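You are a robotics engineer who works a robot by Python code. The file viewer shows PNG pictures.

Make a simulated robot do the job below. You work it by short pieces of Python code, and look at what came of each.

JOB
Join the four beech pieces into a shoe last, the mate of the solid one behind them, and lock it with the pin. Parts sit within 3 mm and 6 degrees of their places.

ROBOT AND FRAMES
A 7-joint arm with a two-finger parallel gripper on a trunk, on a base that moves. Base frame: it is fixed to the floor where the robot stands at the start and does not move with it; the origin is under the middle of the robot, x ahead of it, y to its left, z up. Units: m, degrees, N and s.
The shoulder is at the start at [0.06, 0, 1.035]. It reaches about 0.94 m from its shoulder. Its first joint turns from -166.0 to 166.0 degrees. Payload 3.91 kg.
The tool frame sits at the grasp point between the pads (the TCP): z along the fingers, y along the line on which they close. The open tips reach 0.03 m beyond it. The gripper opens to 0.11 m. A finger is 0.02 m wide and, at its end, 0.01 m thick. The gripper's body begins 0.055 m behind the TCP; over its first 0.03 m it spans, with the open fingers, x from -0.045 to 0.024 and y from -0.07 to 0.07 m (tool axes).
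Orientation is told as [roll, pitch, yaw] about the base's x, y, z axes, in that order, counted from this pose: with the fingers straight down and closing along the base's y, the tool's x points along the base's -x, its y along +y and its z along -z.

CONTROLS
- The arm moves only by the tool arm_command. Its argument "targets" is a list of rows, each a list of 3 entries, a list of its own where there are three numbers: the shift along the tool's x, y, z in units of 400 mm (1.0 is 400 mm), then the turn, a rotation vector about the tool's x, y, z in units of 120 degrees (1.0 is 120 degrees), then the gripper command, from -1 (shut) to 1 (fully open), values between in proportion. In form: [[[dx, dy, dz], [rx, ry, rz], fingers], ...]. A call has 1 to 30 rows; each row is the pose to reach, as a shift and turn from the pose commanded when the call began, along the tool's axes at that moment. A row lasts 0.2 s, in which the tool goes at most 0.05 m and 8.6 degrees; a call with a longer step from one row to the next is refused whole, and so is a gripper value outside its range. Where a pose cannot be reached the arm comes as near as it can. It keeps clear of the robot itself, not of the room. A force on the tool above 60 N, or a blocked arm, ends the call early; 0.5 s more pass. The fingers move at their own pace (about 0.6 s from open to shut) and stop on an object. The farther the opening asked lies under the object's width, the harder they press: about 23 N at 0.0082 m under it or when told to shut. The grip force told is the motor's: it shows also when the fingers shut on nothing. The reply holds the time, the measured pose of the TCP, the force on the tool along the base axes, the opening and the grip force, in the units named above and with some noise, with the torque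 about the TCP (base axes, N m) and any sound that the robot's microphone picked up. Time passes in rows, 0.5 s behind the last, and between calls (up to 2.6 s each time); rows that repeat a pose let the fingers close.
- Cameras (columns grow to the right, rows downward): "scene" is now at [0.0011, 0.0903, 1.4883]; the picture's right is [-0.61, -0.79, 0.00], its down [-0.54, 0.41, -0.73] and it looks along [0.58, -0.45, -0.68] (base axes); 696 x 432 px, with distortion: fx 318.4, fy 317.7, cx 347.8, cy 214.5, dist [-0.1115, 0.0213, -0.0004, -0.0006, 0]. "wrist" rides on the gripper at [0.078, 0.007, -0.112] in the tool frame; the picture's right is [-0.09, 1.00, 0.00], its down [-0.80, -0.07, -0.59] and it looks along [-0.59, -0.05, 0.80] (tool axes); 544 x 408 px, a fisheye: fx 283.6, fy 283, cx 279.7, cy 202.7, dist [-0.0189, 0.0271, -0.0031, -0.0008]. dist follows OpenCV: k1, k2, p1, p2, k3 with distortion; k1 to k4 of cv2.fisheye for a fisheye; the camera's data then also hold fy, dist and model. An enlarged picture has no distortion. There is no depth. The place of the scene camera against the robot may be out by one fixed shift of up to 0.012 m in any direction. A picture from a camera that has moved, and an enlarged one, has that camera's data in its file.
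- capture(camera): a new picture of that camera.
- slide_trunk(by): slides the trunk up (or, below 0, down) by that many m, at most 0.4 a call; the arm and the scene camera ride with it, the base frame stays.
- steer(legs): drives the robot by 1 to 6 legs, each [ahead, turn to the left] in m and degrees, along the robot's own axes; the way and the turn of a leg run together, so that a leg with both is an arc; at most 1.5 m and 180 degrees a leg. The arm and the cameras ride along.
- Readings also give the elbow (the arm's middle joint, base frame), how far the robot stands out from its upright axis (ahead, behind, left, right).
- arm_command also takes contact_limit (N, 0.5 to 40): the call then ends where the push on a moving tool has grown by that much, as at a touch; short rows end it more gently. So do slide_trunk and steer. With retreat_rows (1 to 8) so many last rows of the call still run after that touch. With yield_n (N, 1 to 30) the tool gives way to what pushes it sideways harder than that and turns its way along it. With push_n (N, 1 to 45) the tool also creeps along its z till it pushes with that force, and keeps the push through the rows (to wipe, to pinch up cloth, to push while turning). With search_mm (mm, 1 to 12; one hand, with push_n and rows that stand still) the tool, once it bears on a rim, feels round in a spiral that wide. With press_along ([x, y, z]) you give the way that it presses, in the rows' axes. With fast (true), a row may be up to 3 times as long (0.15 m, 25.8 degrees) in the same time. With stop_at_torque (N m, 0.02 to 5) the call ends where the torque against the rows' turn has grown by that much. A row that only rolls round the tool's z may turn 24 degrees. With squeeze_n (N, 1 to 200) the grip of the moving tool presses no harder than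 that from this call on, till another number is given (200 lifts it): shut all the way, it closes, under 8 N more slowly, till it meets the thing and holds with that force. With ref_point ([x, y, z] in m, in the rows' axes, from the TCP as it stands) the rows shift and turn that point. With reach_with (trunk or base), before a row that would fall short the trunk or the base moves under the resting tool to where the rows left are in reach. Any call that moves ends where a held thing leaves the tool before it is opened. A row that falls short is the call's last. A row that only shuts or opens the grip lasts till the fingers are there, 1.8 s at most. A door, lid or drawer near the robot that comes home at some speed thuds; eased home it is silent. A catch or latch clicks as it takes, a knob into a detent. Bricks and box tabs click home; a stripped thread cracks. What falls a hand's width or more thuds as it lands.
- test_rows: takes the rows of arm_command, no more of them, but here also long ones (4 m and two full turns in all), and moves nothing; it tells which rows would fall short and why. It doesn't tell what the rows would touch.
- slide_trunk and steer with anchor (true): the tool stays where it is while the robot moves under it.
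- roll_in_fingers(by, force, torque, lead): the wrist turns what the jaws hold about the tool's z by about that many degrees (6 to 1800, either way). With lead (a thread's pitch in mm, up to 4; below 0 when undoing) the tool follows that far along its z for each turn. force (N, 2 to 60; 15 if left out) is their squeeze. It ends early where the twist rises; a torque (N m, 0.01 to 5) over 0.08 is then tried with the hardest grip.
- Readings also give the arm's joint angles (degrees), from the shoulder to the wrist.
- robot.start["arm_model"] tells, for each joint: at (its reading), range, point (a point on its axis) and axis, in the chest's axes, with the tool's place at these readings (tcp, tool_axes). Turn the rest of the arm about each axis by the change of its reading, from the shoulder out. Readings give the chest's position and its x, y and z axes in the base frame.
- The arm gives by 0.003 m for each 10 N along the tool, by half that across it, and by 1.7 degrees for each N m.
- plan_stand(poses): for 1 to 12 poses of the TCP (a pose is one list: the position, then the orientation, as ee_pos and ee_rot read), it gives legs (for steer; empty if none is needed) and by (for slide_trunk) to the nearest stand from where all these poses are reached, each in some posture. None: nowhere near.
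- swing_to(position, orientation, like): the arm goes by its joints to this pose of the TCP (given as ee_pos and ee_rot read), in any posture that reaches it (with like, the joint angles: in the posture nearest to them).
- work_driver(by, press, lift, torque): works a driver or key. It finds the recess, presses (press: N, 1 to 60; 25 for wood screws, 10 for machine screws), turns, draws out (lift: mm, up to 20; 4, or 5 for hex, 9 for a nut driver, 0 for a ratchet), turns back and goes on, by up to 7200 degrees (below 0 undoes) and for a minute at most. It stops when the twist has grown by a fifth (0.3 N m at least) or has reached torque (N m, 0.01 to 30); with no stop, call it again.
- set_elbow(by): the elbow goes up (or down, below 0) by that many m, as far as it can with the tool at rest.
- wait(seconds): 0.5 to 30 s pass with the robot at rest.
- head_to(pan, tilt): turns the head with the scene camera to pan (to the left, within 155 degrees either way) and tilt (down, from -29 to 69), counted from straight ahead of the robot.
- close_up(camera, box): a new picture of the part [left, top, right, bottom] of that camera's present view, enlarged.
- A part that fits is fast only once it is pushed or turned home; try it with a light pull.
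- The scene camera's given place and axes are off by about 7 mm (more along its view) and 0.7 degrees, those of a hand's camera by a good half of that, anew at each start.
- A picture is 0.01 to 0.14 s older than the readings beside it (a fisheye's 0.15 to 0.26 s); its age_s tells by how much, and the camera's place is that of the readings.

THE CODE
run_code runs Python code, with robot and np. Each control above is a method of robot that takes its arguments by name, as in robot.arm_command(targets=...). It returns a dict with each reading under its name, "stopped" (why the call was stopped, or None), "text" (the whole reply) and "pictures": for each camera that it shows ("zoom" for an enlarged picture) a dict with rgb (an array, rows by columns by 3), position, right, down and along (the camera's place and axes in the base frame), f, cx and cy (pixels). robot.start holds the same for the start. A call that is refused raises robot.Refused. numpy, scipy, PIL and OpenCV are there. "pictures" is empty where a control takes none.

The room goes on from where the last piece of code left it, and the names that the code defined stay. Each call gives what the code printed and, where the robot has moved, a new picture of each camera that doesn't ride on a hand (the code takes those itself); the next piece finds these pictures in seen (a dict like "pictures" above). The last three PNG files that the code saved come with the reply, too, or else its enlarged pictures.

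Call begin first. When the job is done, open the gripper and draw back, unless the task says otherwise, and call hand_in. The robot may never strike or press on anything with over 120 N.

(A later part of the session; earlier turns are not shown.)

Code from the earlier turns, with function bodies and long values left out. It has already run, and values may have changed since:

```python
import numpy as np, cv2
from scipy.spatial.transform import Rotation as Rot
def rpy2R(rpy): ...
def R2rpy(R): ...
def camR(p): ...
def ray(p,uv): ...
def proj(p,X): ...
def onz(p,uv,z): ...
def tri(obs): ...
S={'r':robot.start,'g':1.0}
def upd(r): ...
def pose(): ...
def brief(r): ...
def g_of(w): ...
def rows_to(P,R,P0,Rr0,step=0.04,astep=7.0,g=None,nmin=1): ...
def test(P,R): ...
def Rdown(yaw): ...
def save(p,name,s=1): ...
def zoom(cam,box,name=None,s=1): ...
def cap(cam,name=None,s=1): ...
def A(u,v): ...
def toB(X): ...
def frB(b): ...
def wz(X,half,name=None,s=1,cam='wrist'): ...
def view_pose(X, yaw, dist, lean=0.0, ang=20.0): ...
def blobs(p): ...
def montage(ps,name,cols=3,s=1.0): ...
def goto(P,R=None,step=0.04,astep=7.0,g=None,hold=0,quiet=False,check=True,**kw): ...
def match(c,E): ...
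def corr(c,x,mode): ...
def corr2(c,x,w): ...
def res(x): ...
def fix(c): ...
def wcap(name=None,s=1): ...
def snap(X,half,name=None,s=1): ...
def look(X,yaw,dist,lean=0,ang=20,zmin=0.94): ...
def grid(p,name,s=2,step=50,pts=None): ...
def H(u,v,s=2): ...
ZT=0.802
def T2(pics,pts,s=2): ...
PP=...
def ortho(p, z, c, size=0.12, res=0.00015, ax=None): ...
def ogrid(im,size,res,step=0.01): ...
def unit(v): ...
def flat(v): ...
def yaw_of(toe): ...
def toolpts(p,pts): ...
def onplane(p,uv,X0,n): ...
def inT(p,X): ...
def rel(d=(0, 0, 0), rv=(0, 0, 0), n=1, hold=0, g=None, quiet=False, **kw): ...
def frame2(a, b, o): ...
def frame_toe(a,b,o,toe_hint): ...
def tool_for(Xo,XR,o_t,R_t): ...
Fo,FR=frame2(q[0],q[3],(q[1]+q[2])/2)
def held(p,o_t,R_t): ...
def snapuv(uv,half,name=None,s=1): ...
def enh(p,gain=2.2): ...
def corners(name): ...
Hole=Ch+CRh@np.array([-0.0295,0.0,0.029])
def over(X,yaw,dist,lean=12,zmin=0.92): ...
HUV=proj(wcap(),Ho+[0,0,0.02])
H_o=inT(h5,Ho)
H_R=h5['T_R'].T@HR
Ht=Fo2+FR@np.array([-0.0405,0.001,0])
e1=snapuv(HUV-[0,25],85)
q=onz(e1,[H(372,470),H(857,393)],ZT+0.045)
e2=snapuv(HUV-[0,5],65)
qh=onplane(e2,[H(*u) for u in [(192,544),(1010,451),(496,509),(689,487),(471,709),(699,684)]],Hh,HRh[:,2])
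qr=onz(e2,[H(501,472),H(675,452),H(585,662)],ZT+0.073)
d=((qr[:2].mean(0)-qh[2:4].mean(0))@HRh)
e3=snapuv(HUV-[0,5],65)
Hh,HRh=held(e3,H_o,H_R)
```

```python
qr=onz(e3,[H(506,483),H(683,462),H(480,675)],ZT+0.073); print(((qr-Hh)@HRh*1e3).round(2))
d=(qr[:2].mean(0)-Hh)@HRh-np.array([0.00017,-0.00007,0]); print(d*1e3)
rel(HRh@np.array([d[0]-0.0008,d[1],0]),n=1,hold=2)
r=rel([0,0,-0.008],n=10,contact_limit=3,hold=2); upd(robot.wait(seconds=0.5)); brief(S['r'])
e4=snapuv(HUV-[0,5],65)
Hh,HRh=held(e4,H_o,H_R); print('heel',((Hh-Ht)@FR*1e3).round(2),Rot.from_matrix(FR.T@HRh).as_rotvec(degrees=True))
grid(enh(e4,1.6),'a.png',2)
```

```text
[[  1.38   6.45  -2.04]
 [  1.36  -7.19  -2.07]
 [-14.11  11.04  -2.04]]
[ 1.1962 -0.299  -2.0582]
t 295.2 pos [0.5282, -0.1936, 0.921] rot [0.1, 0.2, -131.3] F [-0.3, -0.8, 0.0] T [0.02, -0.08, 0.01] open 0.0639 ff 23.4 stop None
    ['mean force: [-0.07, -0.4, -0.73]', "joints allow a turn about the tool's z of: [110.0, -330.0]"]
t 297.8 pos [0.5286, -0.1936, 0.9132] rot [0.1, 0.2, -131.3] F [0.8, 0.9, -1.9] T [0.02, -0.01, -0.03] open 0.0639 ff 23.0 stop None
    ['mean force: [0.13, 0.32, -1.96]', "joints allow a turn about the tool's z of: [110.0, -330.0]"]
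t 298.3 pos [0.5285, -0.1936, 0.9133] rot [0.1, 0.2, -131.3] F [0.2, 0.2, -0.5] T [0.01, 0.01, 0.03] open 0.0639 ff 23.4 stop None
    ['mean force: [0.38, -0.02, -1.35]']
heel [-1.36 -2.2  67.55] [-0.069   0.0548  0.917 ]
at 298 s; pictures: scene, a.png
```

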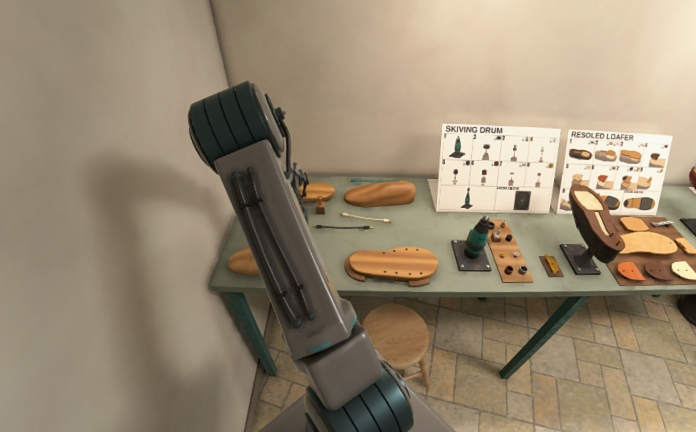

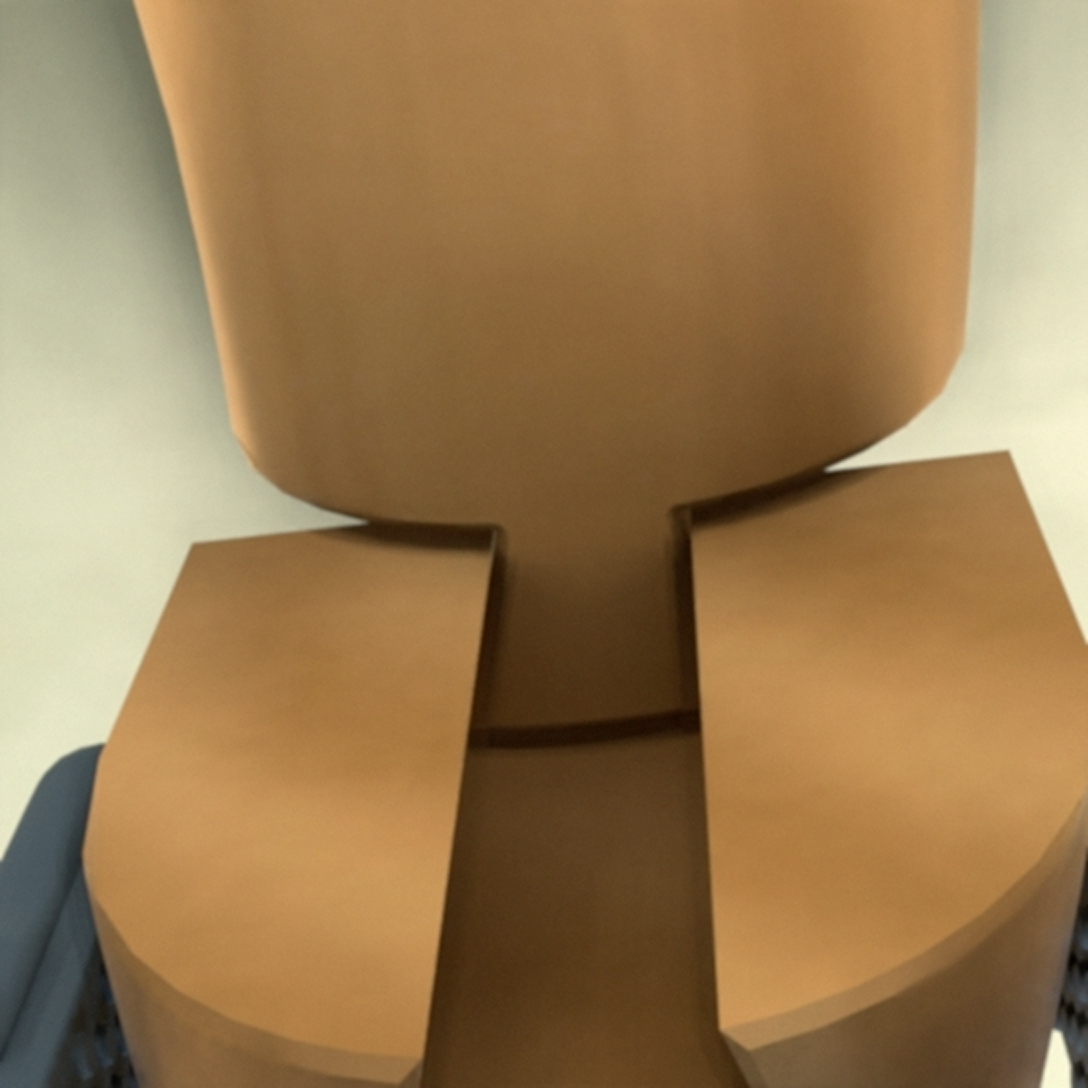

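```python
ims=[]
for k in range(3):
    r=rel([0,0,-0.02],n=12,contact_limit=5,hold=3)
    e=snapuv(HUV+[0,15],90); ims.append(enh(e,1.6))
    Hh,HRh=held(e,H_o,H_R); print('heel',((Hh-Ht)@FR*1e3).round(2),Rot.from_matrix(FR.T@HRh).as_rotvec(degrees=True))
    if r['stopped']: break
montage(ims,'a.png',3,0.9)
```

```text
t 301.5 pos [0.5286, -0.1917, 0.8945] rot [0.1, 0.2, -131.3] F [-0.8, -0.5, -2.9] T [0.0, -0.01, 0.03] open 0.0639 ff 22.5 stop None
    ['mean force: [0.0, 0.1, -1.66]', "joints allow a turn about the tool's z of: [110.0, -330.0]"]
heel [-0.85 -1.87 48.24] [-0.0836 -0.0067  0.9175]
t 304.7 pos [0.5275, -0.1932, 0.8739] rot [0.0, 0.2, -131.3] F [-0.3, -0.2, -1.8] T [0.03, 0.03, -0.01] open 0.0639 ff 23.1 stop None
    ['mean force: [-0.27, -0.03, -2.01]', "joints allow a turn about the tool's z of: [110.0, -330.0]"]
heel [-2.05 -2.08 27.66] [-0.0443  0.0657  0.9103]
t 307.9 pos [0.5279, -0.1909, 0.8543] rot [0.0, 0.2, -131.3] F [0.1, -0.4, -2.7] T [0.02, 0.0, -0.01] open 0.0639 ff 23.5 stop None
    ['mean force: [-0.03, 0.08, -2.02]', "joints allow a turn about the tool's z of: [110.0, -330.0]"]
heel [-0.66 -0.95  8.04] [-0.0164  0.0431  0.9213]
at 308 s; pictures: scene, a.png
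```

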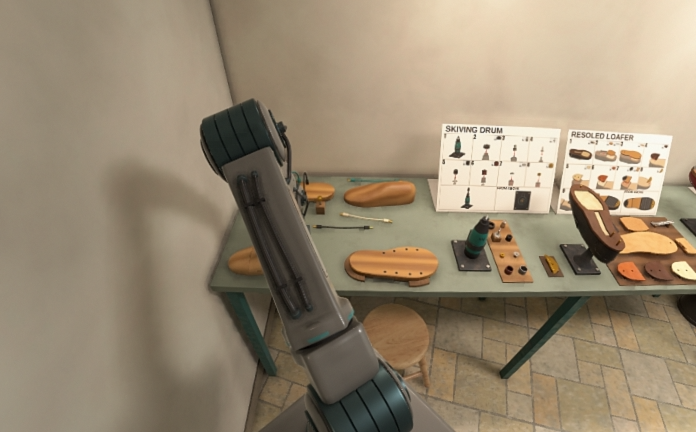

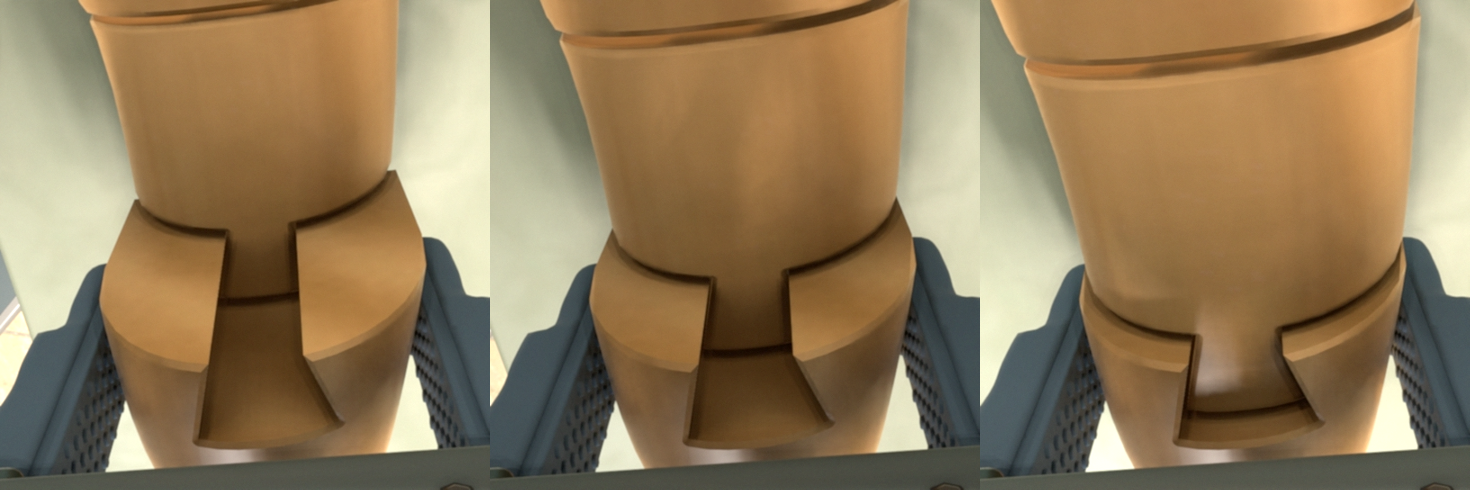

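```python
r=rel([0,0,-0.013],n=14,contact_limit=5); r=upd(robot.wait(seconds=0.6)); brief(r)
e=snapuv(HUV+[0,15],90); grid(enh(e,1.5),'a.png',1.5)
Hh,HRh=held(e,H_o,H_R); print('heel',((Hh-Ht)@FR*1e3).round(2),Rot.from_matrix(FR.T@HRh).as_rotvec(degrees=True))
if abs(Hh[2]-ZT)<0.002:
    rel(g=g_of(0.09),n=1,hold=3)
    rel([0,0,0.09],n=9,hold=1)
    over(Hole,-125,0.22,10)
    d1=snap(Hole,34,'b.png',1.5); print('cam over hole',(d1['position']-Hole)@FR)
    d2=snap(Hole-0.02*FR[:,0],150,'c.png',2)
```

```text
t 310.9 pos [0.5287, -0.1939, 0.8467] rot [0.0, 0.2, -131.3] F [0.2, 0.5, 0.4] T [0.05, 0.03, 0.03] open 0.0639 ff 22.9 stop stopped in row 12: the force on the tool changed by as much as was asked; the commanded pose now lies on the row's line, as far along as the tool got
    ["joints allow a turn about the tool's z of: [110.0, -330.0]", "stopped in row 12: the force on the tool changed by as much as was asked; the commanded pose now lies on the row's line, as far along as the tool got"]
t 311.5 pos [0.5287, -0.1939, 0.8467] rot [0.0, 0.2, -131.3] F [-0.7, -0.5, 0.3] T [0.04, 0.05, 0.01] open 0.0639 ff 23.1 stop None
    ['mean force: [-0.24, 0.23, 0.55]']
heel [-2.15 -3.    0.3 ] [0.0364 0.0921 0.9568]
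t 312.6 pos [0.5287, -0.1938, 0.8466] rot [0.0, 0.2, -131.3] F [0.1, 0.1, 0.0] T [-0.01, -0.04, 0.01] open 0.0899 ff 0.1 stop None
    ['mean force: [-0.14, -0.09, 0.16]', "joints allow a turn about the tool's z of: [110.0, -330.0]"]
t 314.9 pos [0.5283, -0.1935, 0.9369] rot [-0.1, 0.2, -131.3] F [0.3, -0.9, -0.1] T [0.02, -0.02, 0.02] open 0.0899 ff 0.0 stop None
    ["joints allow a turn about the tool's z of: [110.0, -330.0]"]
[-0.2474  0.5167  0.9461] [9.7, 37.1, -14.8, 105.0, 29.3, 39.9, 80.7]
cam over hole [-0.0006  0.0011  0.2199]
at 317 s; pictures: scene, a.png, b.png, c.png
```

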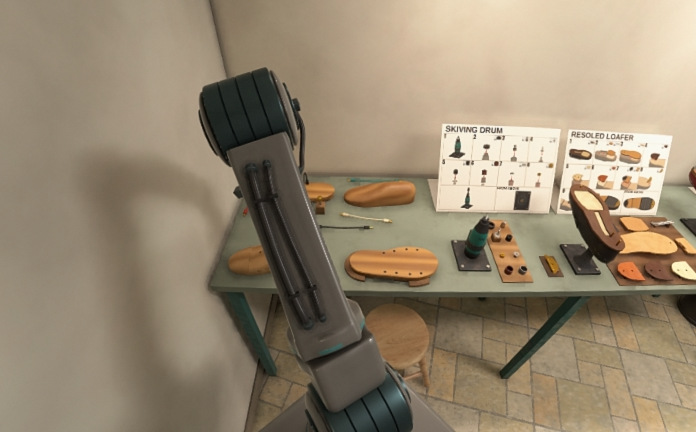

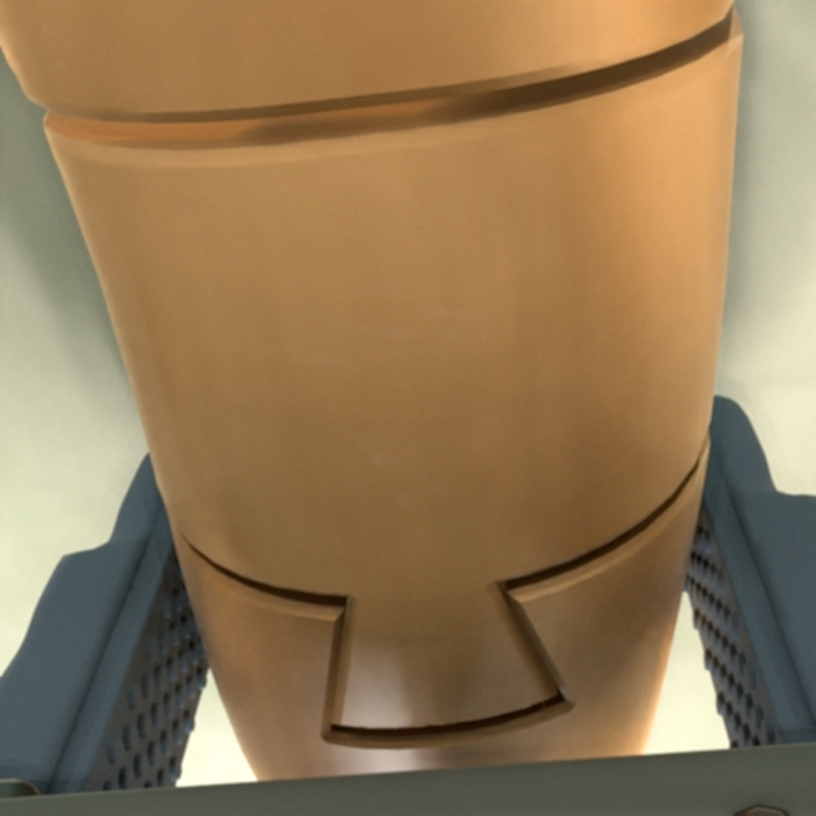

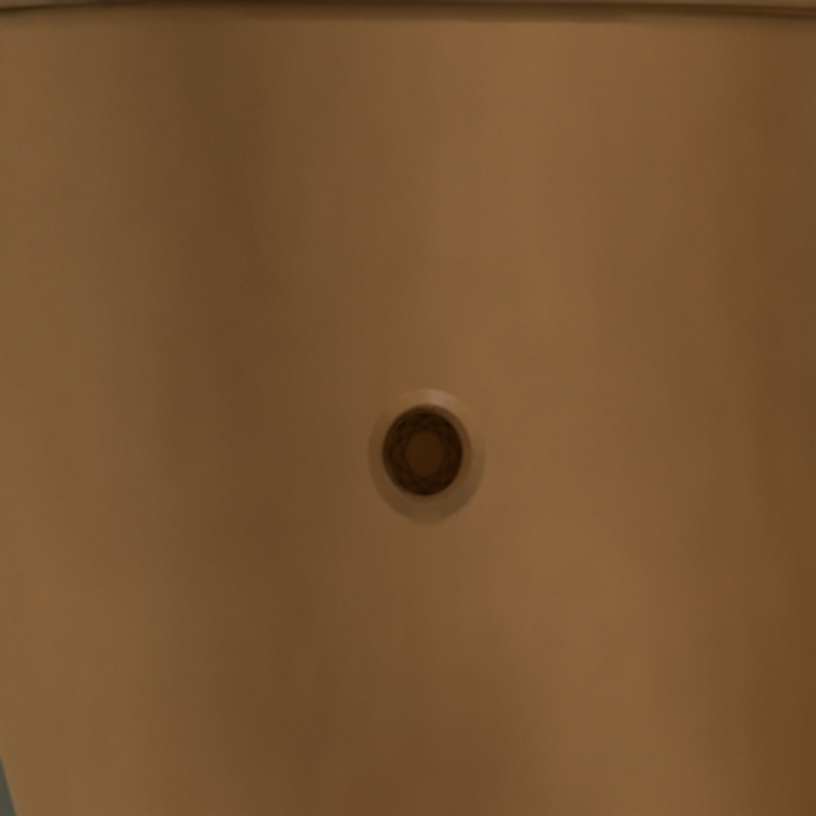

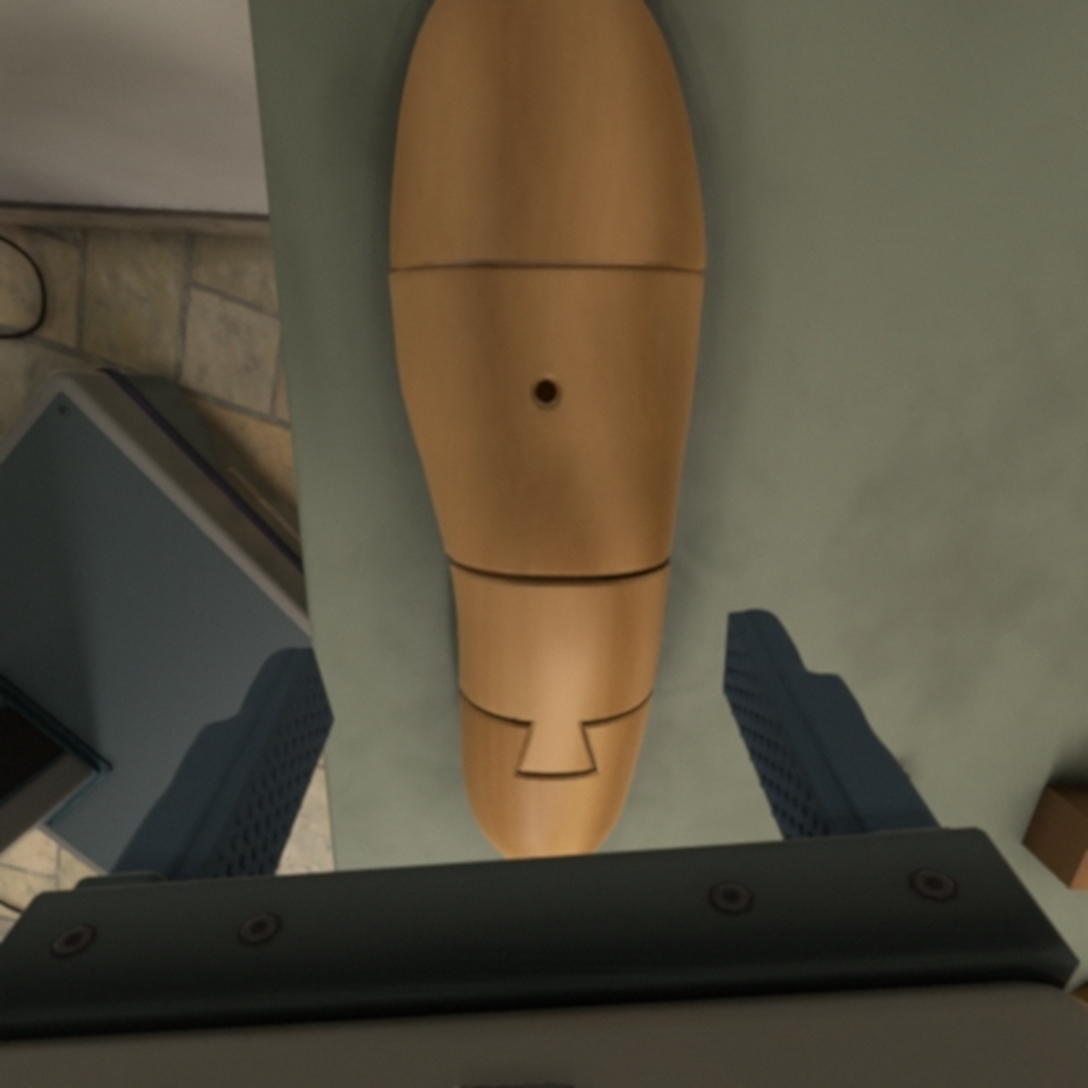

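```python
Hole=onz(d1,H(426,453,1.5),Hole[2]); print(toB(Hole))
Pn=PP['top'].copy()
goto(frB([-0.2,0.6,0.98]),Rdown(-100),quiet=True,g=g_of(0.045))
look(Pn-[0,0,0.015],-80,0.21,-12,32,zmin=0.90); p3=snap(Pn-[0,0,0.025],45,'a.png',2)
r=goto([Pn[0],Pn[1],0.925],Rdown(-100),hold=3); upd(robot.wait(seconds=0.5)); print(r['joint angles'])
p4=snap(Pn-[0,0,0.02],75,'b.png',2)
```

```text
[-0.3062  0.5227  0.8504]
at [-0.1705  0.7102  0.9068] [18.3, 59.1, -16.7, 67.9, 6.8, 46.6, 49.7]
t 321.4 pos [0.6627, -0.3816, 0.9261] rot [-0.3, -0.3, -99.7] F [0.1, 0.0, 0.2] T [-0.02, 0.03, -0.03] open 0.0445 ff 0.1 stop None
    ['mean force: [-0.16, 0.14, 0.5]', "joints allow a turn about the tool's z of: [120.0, -250.0]"]
[27.4, 70.9, -15.3, 38.2, 14.8, 72.3, 62.5]
at 322 s; pictures: scene, a.png, b.png
```

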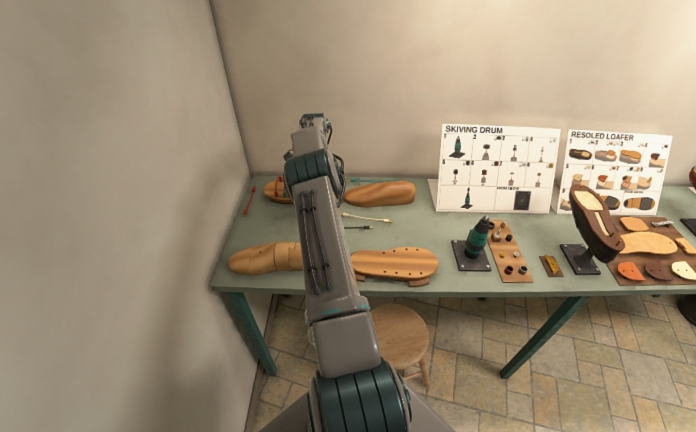

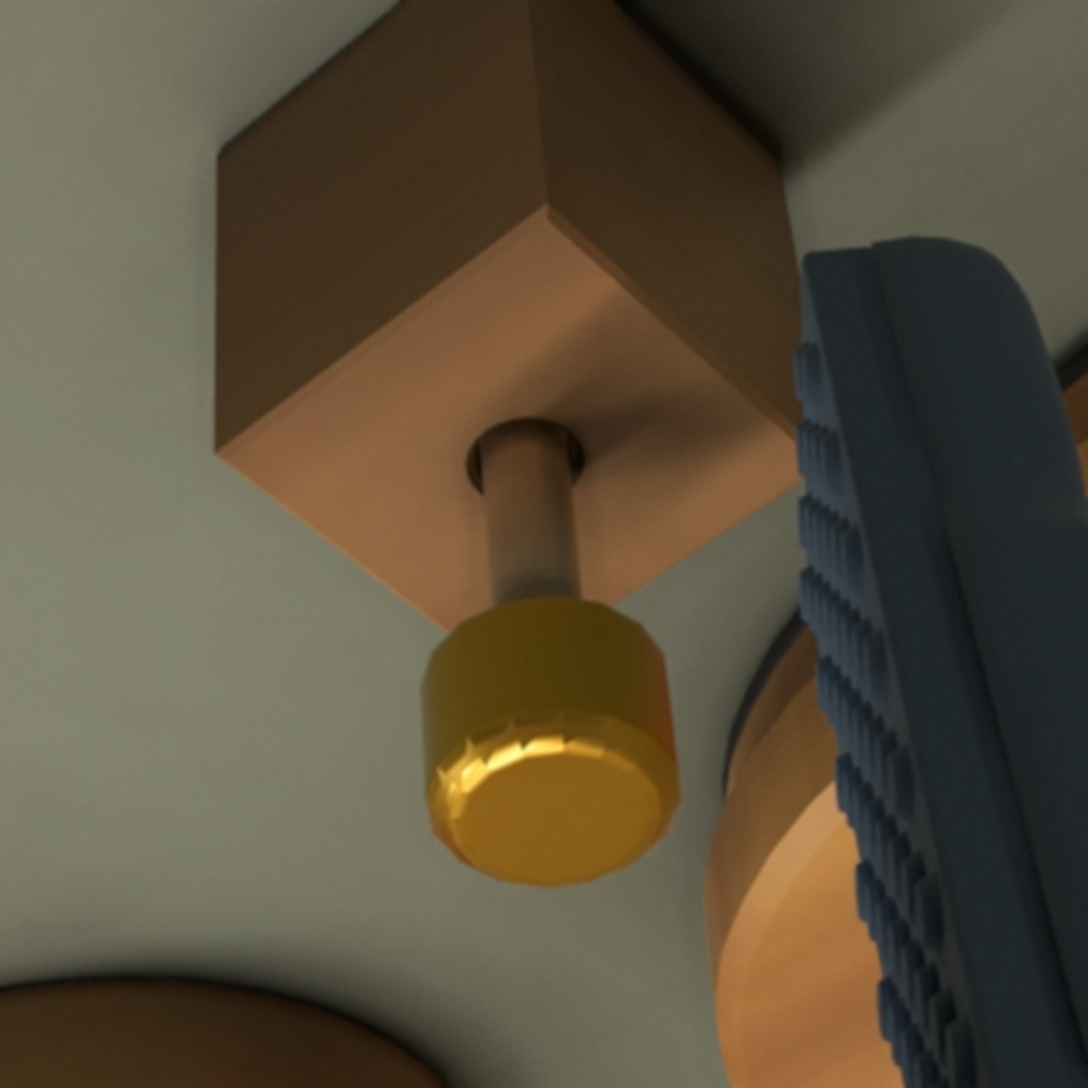

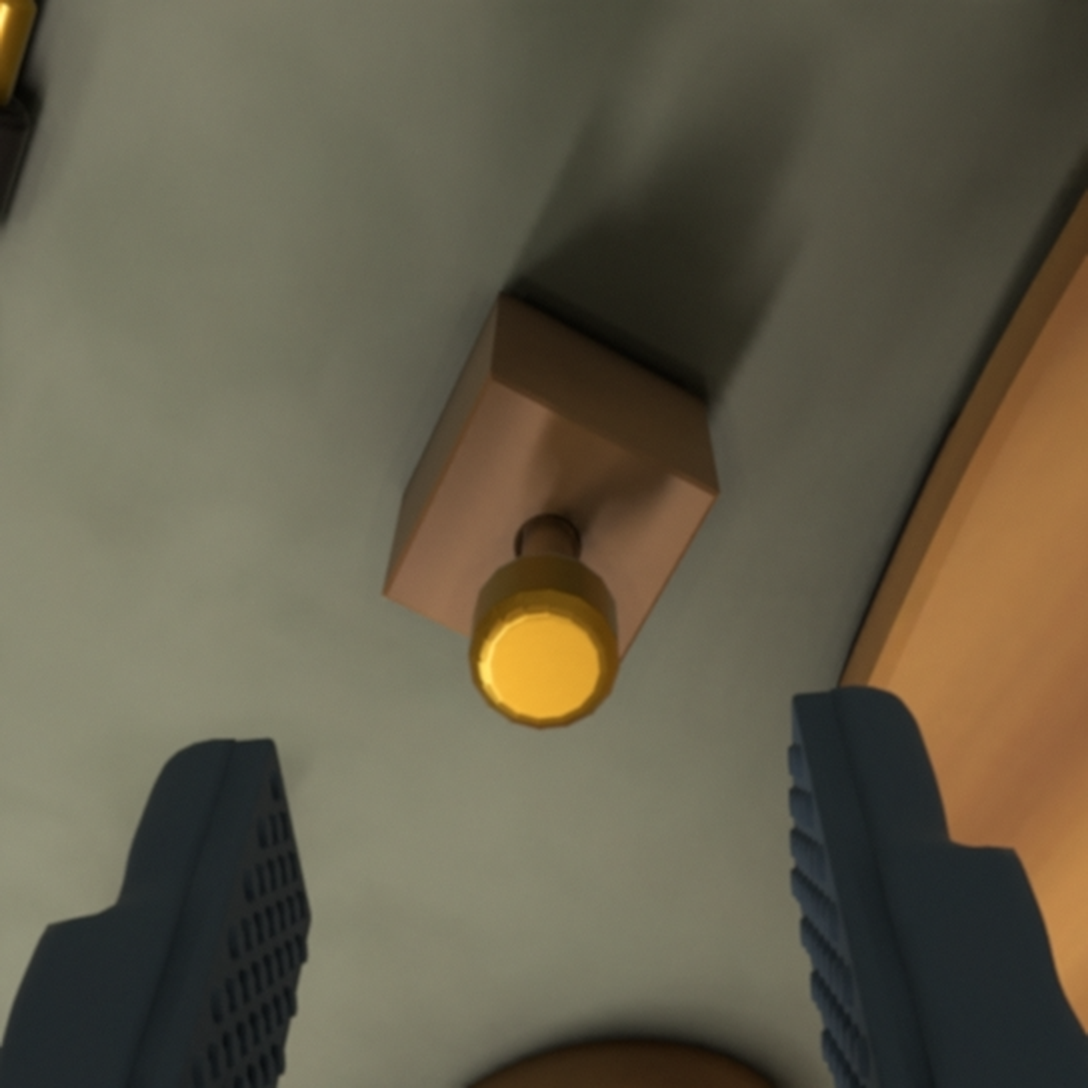

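```python
def on_axis(p,uv,A0,off=0.0):
    # height at which the ray passes the vertical line through A0 (moved toward the camera by off)
    d=ray(p,uv); h=flat(p['position']-A0); X=onplane(p,uv,A0+h*off,h); return X[2]-ZT,(X-A0)@np.cross(h,[0,0,1.])
for p,(a,b),hole,top,hb,ht in ((p4,[(707,399),(404,495)],(548,544),(542,662),(546,555),(545,590)),(p3,[(218,155),(781,155)],(526,463),(551,818),(545,596),(548,713))):
    q=onz(p,[H(*a),H(*b)],ZT); A0=q.mean(0); print(toB(A0),np.linalg.norm(q[0]-q[1])/2**.5)
    print(' hole',on_axis(p,H(*hole),A0),' top',on_axis(p,H(*top),A0),' head bottom',on_axis(p,H(*hb),A0,0.008),' head cyl top',on_axis(p,H(*ht),A0,0.008))
T2((p3,p4),dict(top=[(551,818),(542,662)],hole=[(526,463),(548,544)]))
```

```text
[-0.149  0.75   0.802] 0.02919593441428739
 hole (np.float64(0.03303510999640802), np.float64(-0.0004168229661238956))  top (np.float64(0.06463258841875041), np.float64(-0.0007803261870616006))  head bottom (np.float64(0.05645145773286864), np.float64(-0.0005559848086448524))  head cyl top (np.float64(0.06542715686237399), np.float64(-0.0005770771374822495))
[-0.15    0.7472  0.802 ] 0.028715790120226844
 hole (np.float64(0.0335175538312249), np.float64(-0.0004188514492078132))  top (np.float64(0.06509587863037769), np.float64(-0.0010512010115762238))  head bottom (np.float64(0.054659428071734184), np.float64(-6.714989499678932e-05))  head cyl top (np.float64(0.06433270329576524), np.float64(-0.0005783426997935449))
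top [-0.1469  0.7498  0.8632] [0.0003 0.0003]
hole [-0.1471  0.7502  0.8306] [0.0001 0.0001]
at 322 s; pictures: none, as the robot has not moved
```

```python
Pn=onz(p4,H(542,662),ZT+0.0655); print(toB(Pn),inT(p4,Pn))
P,R=pose(); t=inT(p4,Pn)
r=rel(p4['T_R']@np.array([t[0]-0.0008,t[1]-0.0006,0])+[0,0,0.8885-P[2]],n=10,g=g_of(0.032),contact_limit=3,hold=2); upd(robot.wait(seconds=0.5))
PUV=proj(wcap(),Pn-[0,0,0.02])
p5=snapuv(PUV,60,'a.png',2)
```

```text
[-0.149   0.7491  0.8675] [0.0023 0.0004 0.0578]
t 324.5 pos [0.6633, -0.3805, 0.8878] rot [-0.4, -0.3, -100.2] F [-0.6, -0.6, 0.0] T [0.01, -0.01, -0.01] open 0.0316 ff 0.1 stop None
    ['mean force: [-0.5, -0.08, 0.32]', "joints allow a turn about the tool's z of: [120.0, -250.0]"]
at 325 s; pictures: scene, a.png
```

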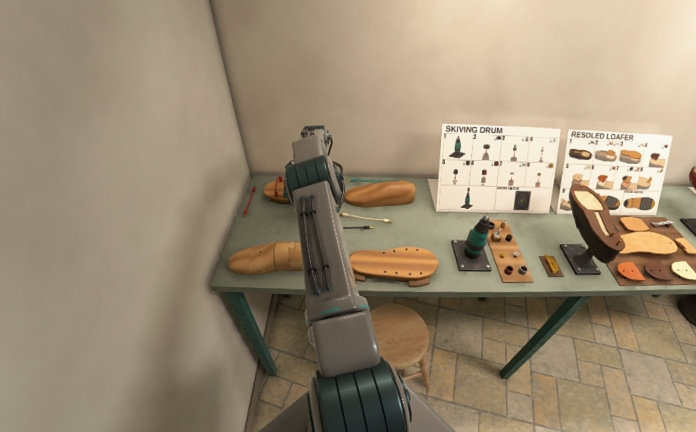

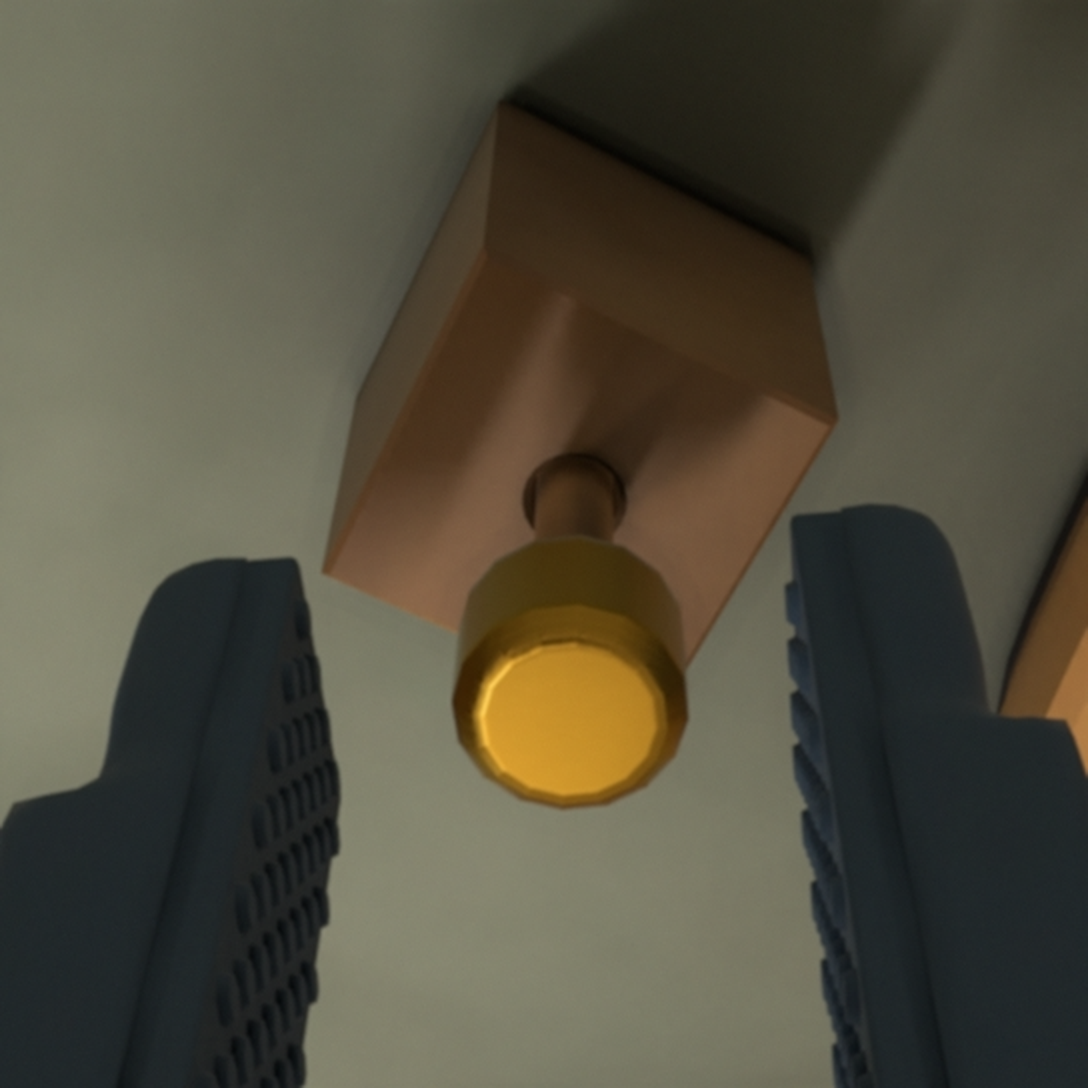

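```python
t=inT(p5,onz(p5,H(568,719),ZT+0.0655)); print('head',t*1e3)
f=inT(p5,onplane(p5,[H(297,559),H(793,518)],toolpts(p5,[0,0,0.03])[0],p5['T_R'][:,2])); print('tips',f*1e3)
dy=t[1]-f[:,1].mean(); dx=t[0]-(f[:,0].mean()-0.009); print(dx,dy)
rel(p5['T_R']@np.array([dx,dy,0]),n=1,hold=2,quiet=True)
rel(g=-1,n=1,hold=5,squeeze_n=15)
r=rel(n=1,hold=2,squeeze_n=200)
p6=snapuv(PUV,60,'a.png',1.5); zPg=pose()[0][2]
r=rel([0,0,0.02],n=10,contact_limit=6,hold=2)
if not r['stopped']: r=rel([0,0,0.03],n=10,contact_limit=6,hold=3)
p7=snapuv(PUV,60,'b.png',2)
```

```text
head [ 1.7221  1.2726 20.6049]
tips [[ 10.278  -15.5139  30.    ]
 [  9.4187  16.8619  30.    ]]
0.0008737873472363317 0.0005985975481888166
t 327.7 pos [0.6635, -0.3795, 0.8881] rot [-0.4, -0.2, -100.2] F [0.1, -0.2, 1.0] T [0.02, 0.0, 0.0] open 0.0152 ff 14.9 stop None
    ['mean force: [0.06, -0.18, 0.06]', "joints allow a turn about the tool's z of: [120.0, -250.0]"]
t 328.4 pos [0.6635, -0.3796, 0.8881] rot [-0.2, -0.2, -100.3] F [-0.3, -0.2, 1.2] T [0.07, 0.0, 0.01] open 0.0152 ff 14.2 stop None
    ['mean force: [0.17, 0.5, 0.55]', "joints allow a turn about the tool's z of: [120.0, -250.0]"]
t 331.0 pos [0.6624, -0.3797, 0.908] rot [-0.4, -0.2, -100.3] F [0.2, 0.0, -0.1] T [0.02, 0.0, 0.05] open 0.0152 ff 13.5 stop None
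    ['mean force: [0.25, -0.12, -0.4]', "joints allow a turn about the tool's z of: [120.0, -250.0]"]
t 333.8 pos [0.6616, -0.3799, 0.9376] rot [-0.4, -0.2, -100.2] F [0.1, -0.6, -0.1] T [0.01, -0.01, 0.01] open 0.0152 ff 14.4 stop None
    ['mean force: [-0.21, -0.02, -0.26]', "joints allow a turn about the tool's z of: [120.0, -250.0]"]
at 334 s; pictures: scene, a.png, b.png
```

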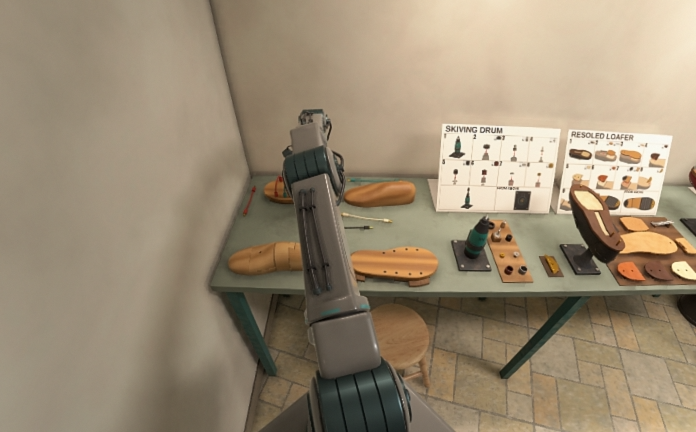

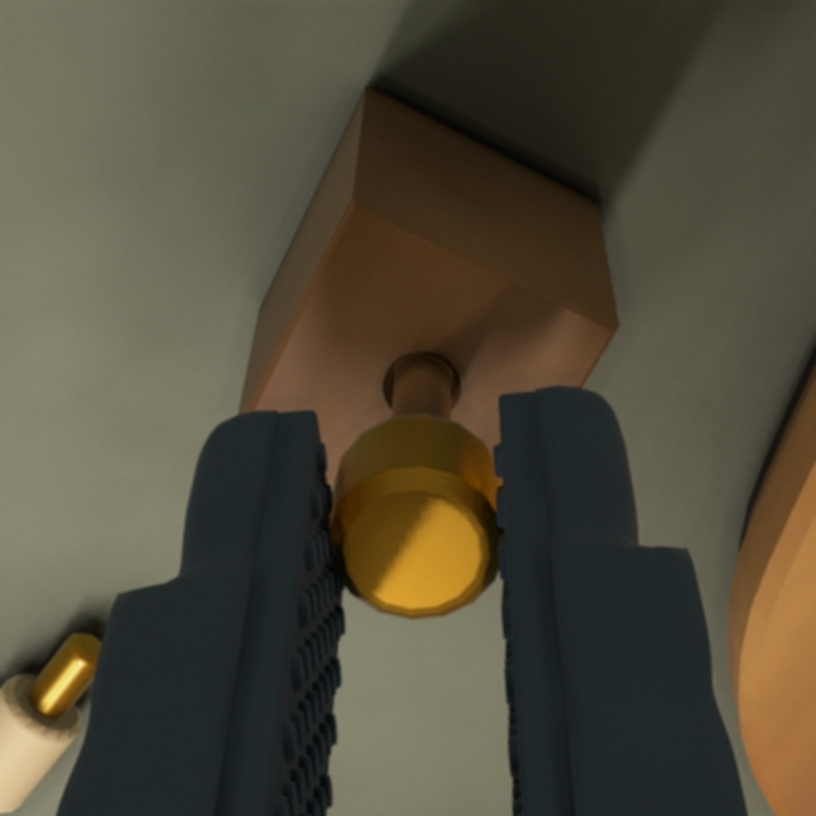

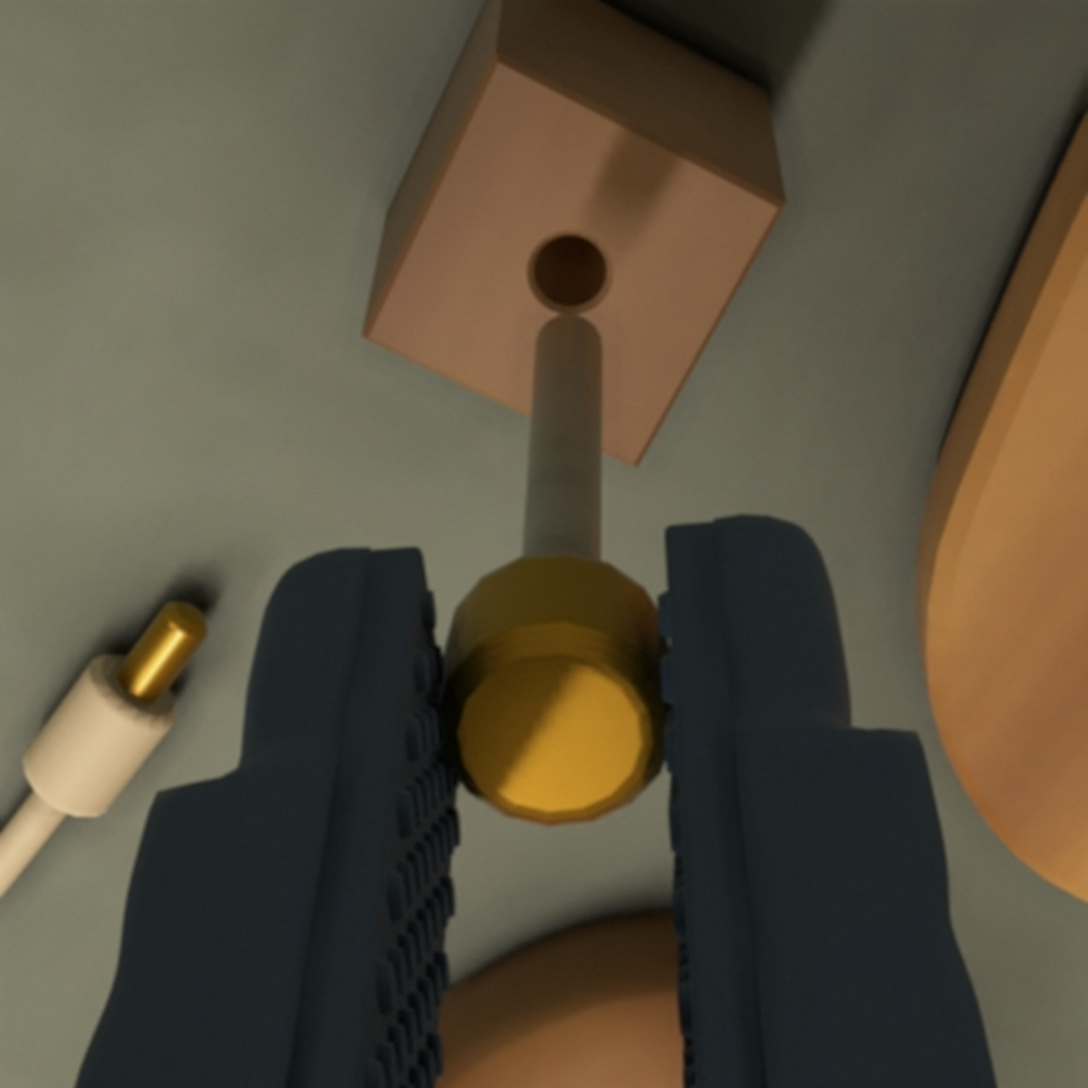

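```python
ztop=inT(p6,[*p6['T_p'][:2],ZT+0.0655])[2]
top7=onplane(p7,H(553,735),toolpts(p7,[0,0,ztop])[0],p7['T_R'][:,2]); Pt_top=inT(p7,top7); print('top',Pt_top*1e3)
hole6=onz(p6,H(422,386,1.5),ZT+0.0333); top6=onz(p6,H(415,551,1.5),ZT+0.0655); print('lean in block',(top6-hole6)*1e3,inT(p6,hole6)*1e3,inT(p6,top6)*1e3)
zt_,side=on_axis(p7,H(569,316),top7,0.0025); L=top7[2]-ZT-zt_; print('length from top',L,'side',side)
tipc=onz(p7,H(569,316),ZT+zt_)-flat(p7['position']-top7)*0.0025; Pt_tip=inT(p7,tipc); print('tip',Pt_tip*1e3)
rel([0,0,0.03],n=3,quiet=True)
goto(frB([-0.22,0.60,0.97]),Rdown(-120),quiet=True)
P=Hole+[0,0,0.03]-Rdown(-131)@Pt_tip
r=goto(P,Rdown(-131),step=0.015,hold=3); upd(robot.wait(seconds=0.5)); print(r['joint angles'],toB(np.array(r['elbow'])))
p8=snapuv(PUV-[0,15],65,'a.png',2)
```

```text
top [ 0.749   0.187  20.4545]
lean in block [-0.2882  0.3763 32.2   ] [ 0.5486  0.704  52.6508] [ 0.7592  0.2206 20.4516]
length from top 0.0643588536714702 side 0.0005420318899861966
tip [ 0.919   1.1283 84.8085]
t 338.6 pos [0.5945, -0.1121, 0.9639] rot [0.1, 0.0, -131.0] F [0.1, 0.2, -0.6] T [0.01, -0.02, -0.02] open 0.0152 ff 13.8 stop None
    ['mean force: [0.24, 0.2, -0.45]', "joints allow a turn about the tool's z of: [100.0, -330.0]"]
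[-4.5, 40.9, -23.1, 95.3, 20.2, 47.9, 103.8] [-0.2272  0.2489  1.3757]
at 339 s; pictures: scene, a.png
```

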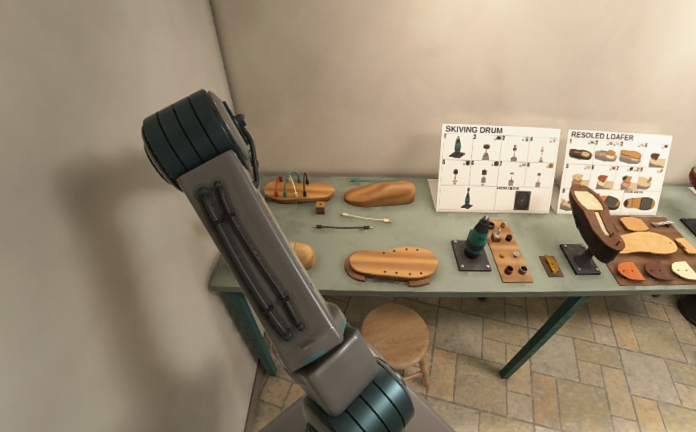

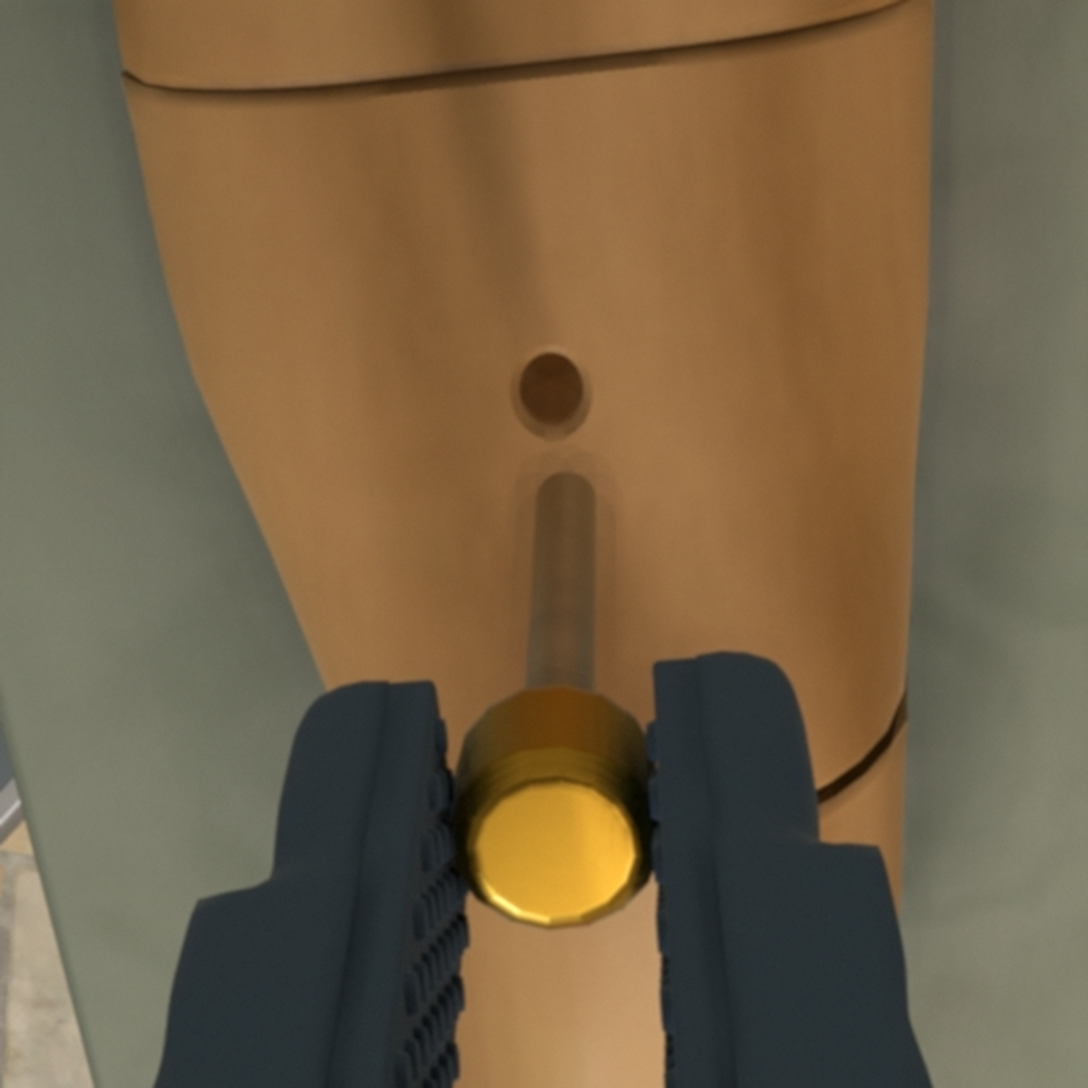

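```python
zH=ZT+0.0478
Hq=onz(p8,H(552,392),zH); tip=toolpts(p8,Pt_tip)[0]; print('hole-tip',((Hq-tip)@FR*1e3).round(2), 'tip px',proj(p8,tip+flat(p8['position']-tip)*0.0025)*2+.5)
ax=p8['T_R']@unit(Pt_tip-Pt_top); print('pin axis in last frame',ax@FR)
corr_rv=np.degrees(np.cross(ax,[0,0,-1.])); print(corr_rv)
d=Hq-tip+[0,0,0.004]-np.cross(np.radians(corr_rv),tip-p8['T_p'])
r=rel(d,rv=corr_rv,n=10,contact_limit=2.5,hold=2); upd(robot.wait(seconds=0.5))
p9=snapuv(PUV-[0,20],40,'a.png',2)
tip=toolpts(p9,Pt_tip)[0]; print('tip above hole',(tip[2]-zH)*1e3, (p9['T_R']@unit(Pt_tip-Pt_top))@FR)
```

```text
hole-tip [  0.1    1.55 -29.69] tip px [566.7049 473.6169]
pin axis in last frame [ 0.0023 -0.0161 -0.9999]
[0.515 0.775 0.   ]
t 341.7 pos [0.594, -0.1122, 0.9429] rot [-0.4, 0.0, -130.9] F [-0.4, -0.8, -0.4] T [-0.03, -0.01, -0.01] open 0.0152 ff 13.9 stop stopped in row 10: the force on the tool changed by as much as was asked; the commanded pose now lies on the row's line, as far along as the tool got
    ["joints allow a turn about the tool's z of: [100.0, -330.0]", "stopped in row 10: the force on the tool changed by as much as was asked; the commanded pose now lies on the row's line, as far along as the tool got"]
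tip above hole 8.246015760824065 [ 0.0031 -0.008  -1.    ]
at 342 s; pictures: scene, a.png
```

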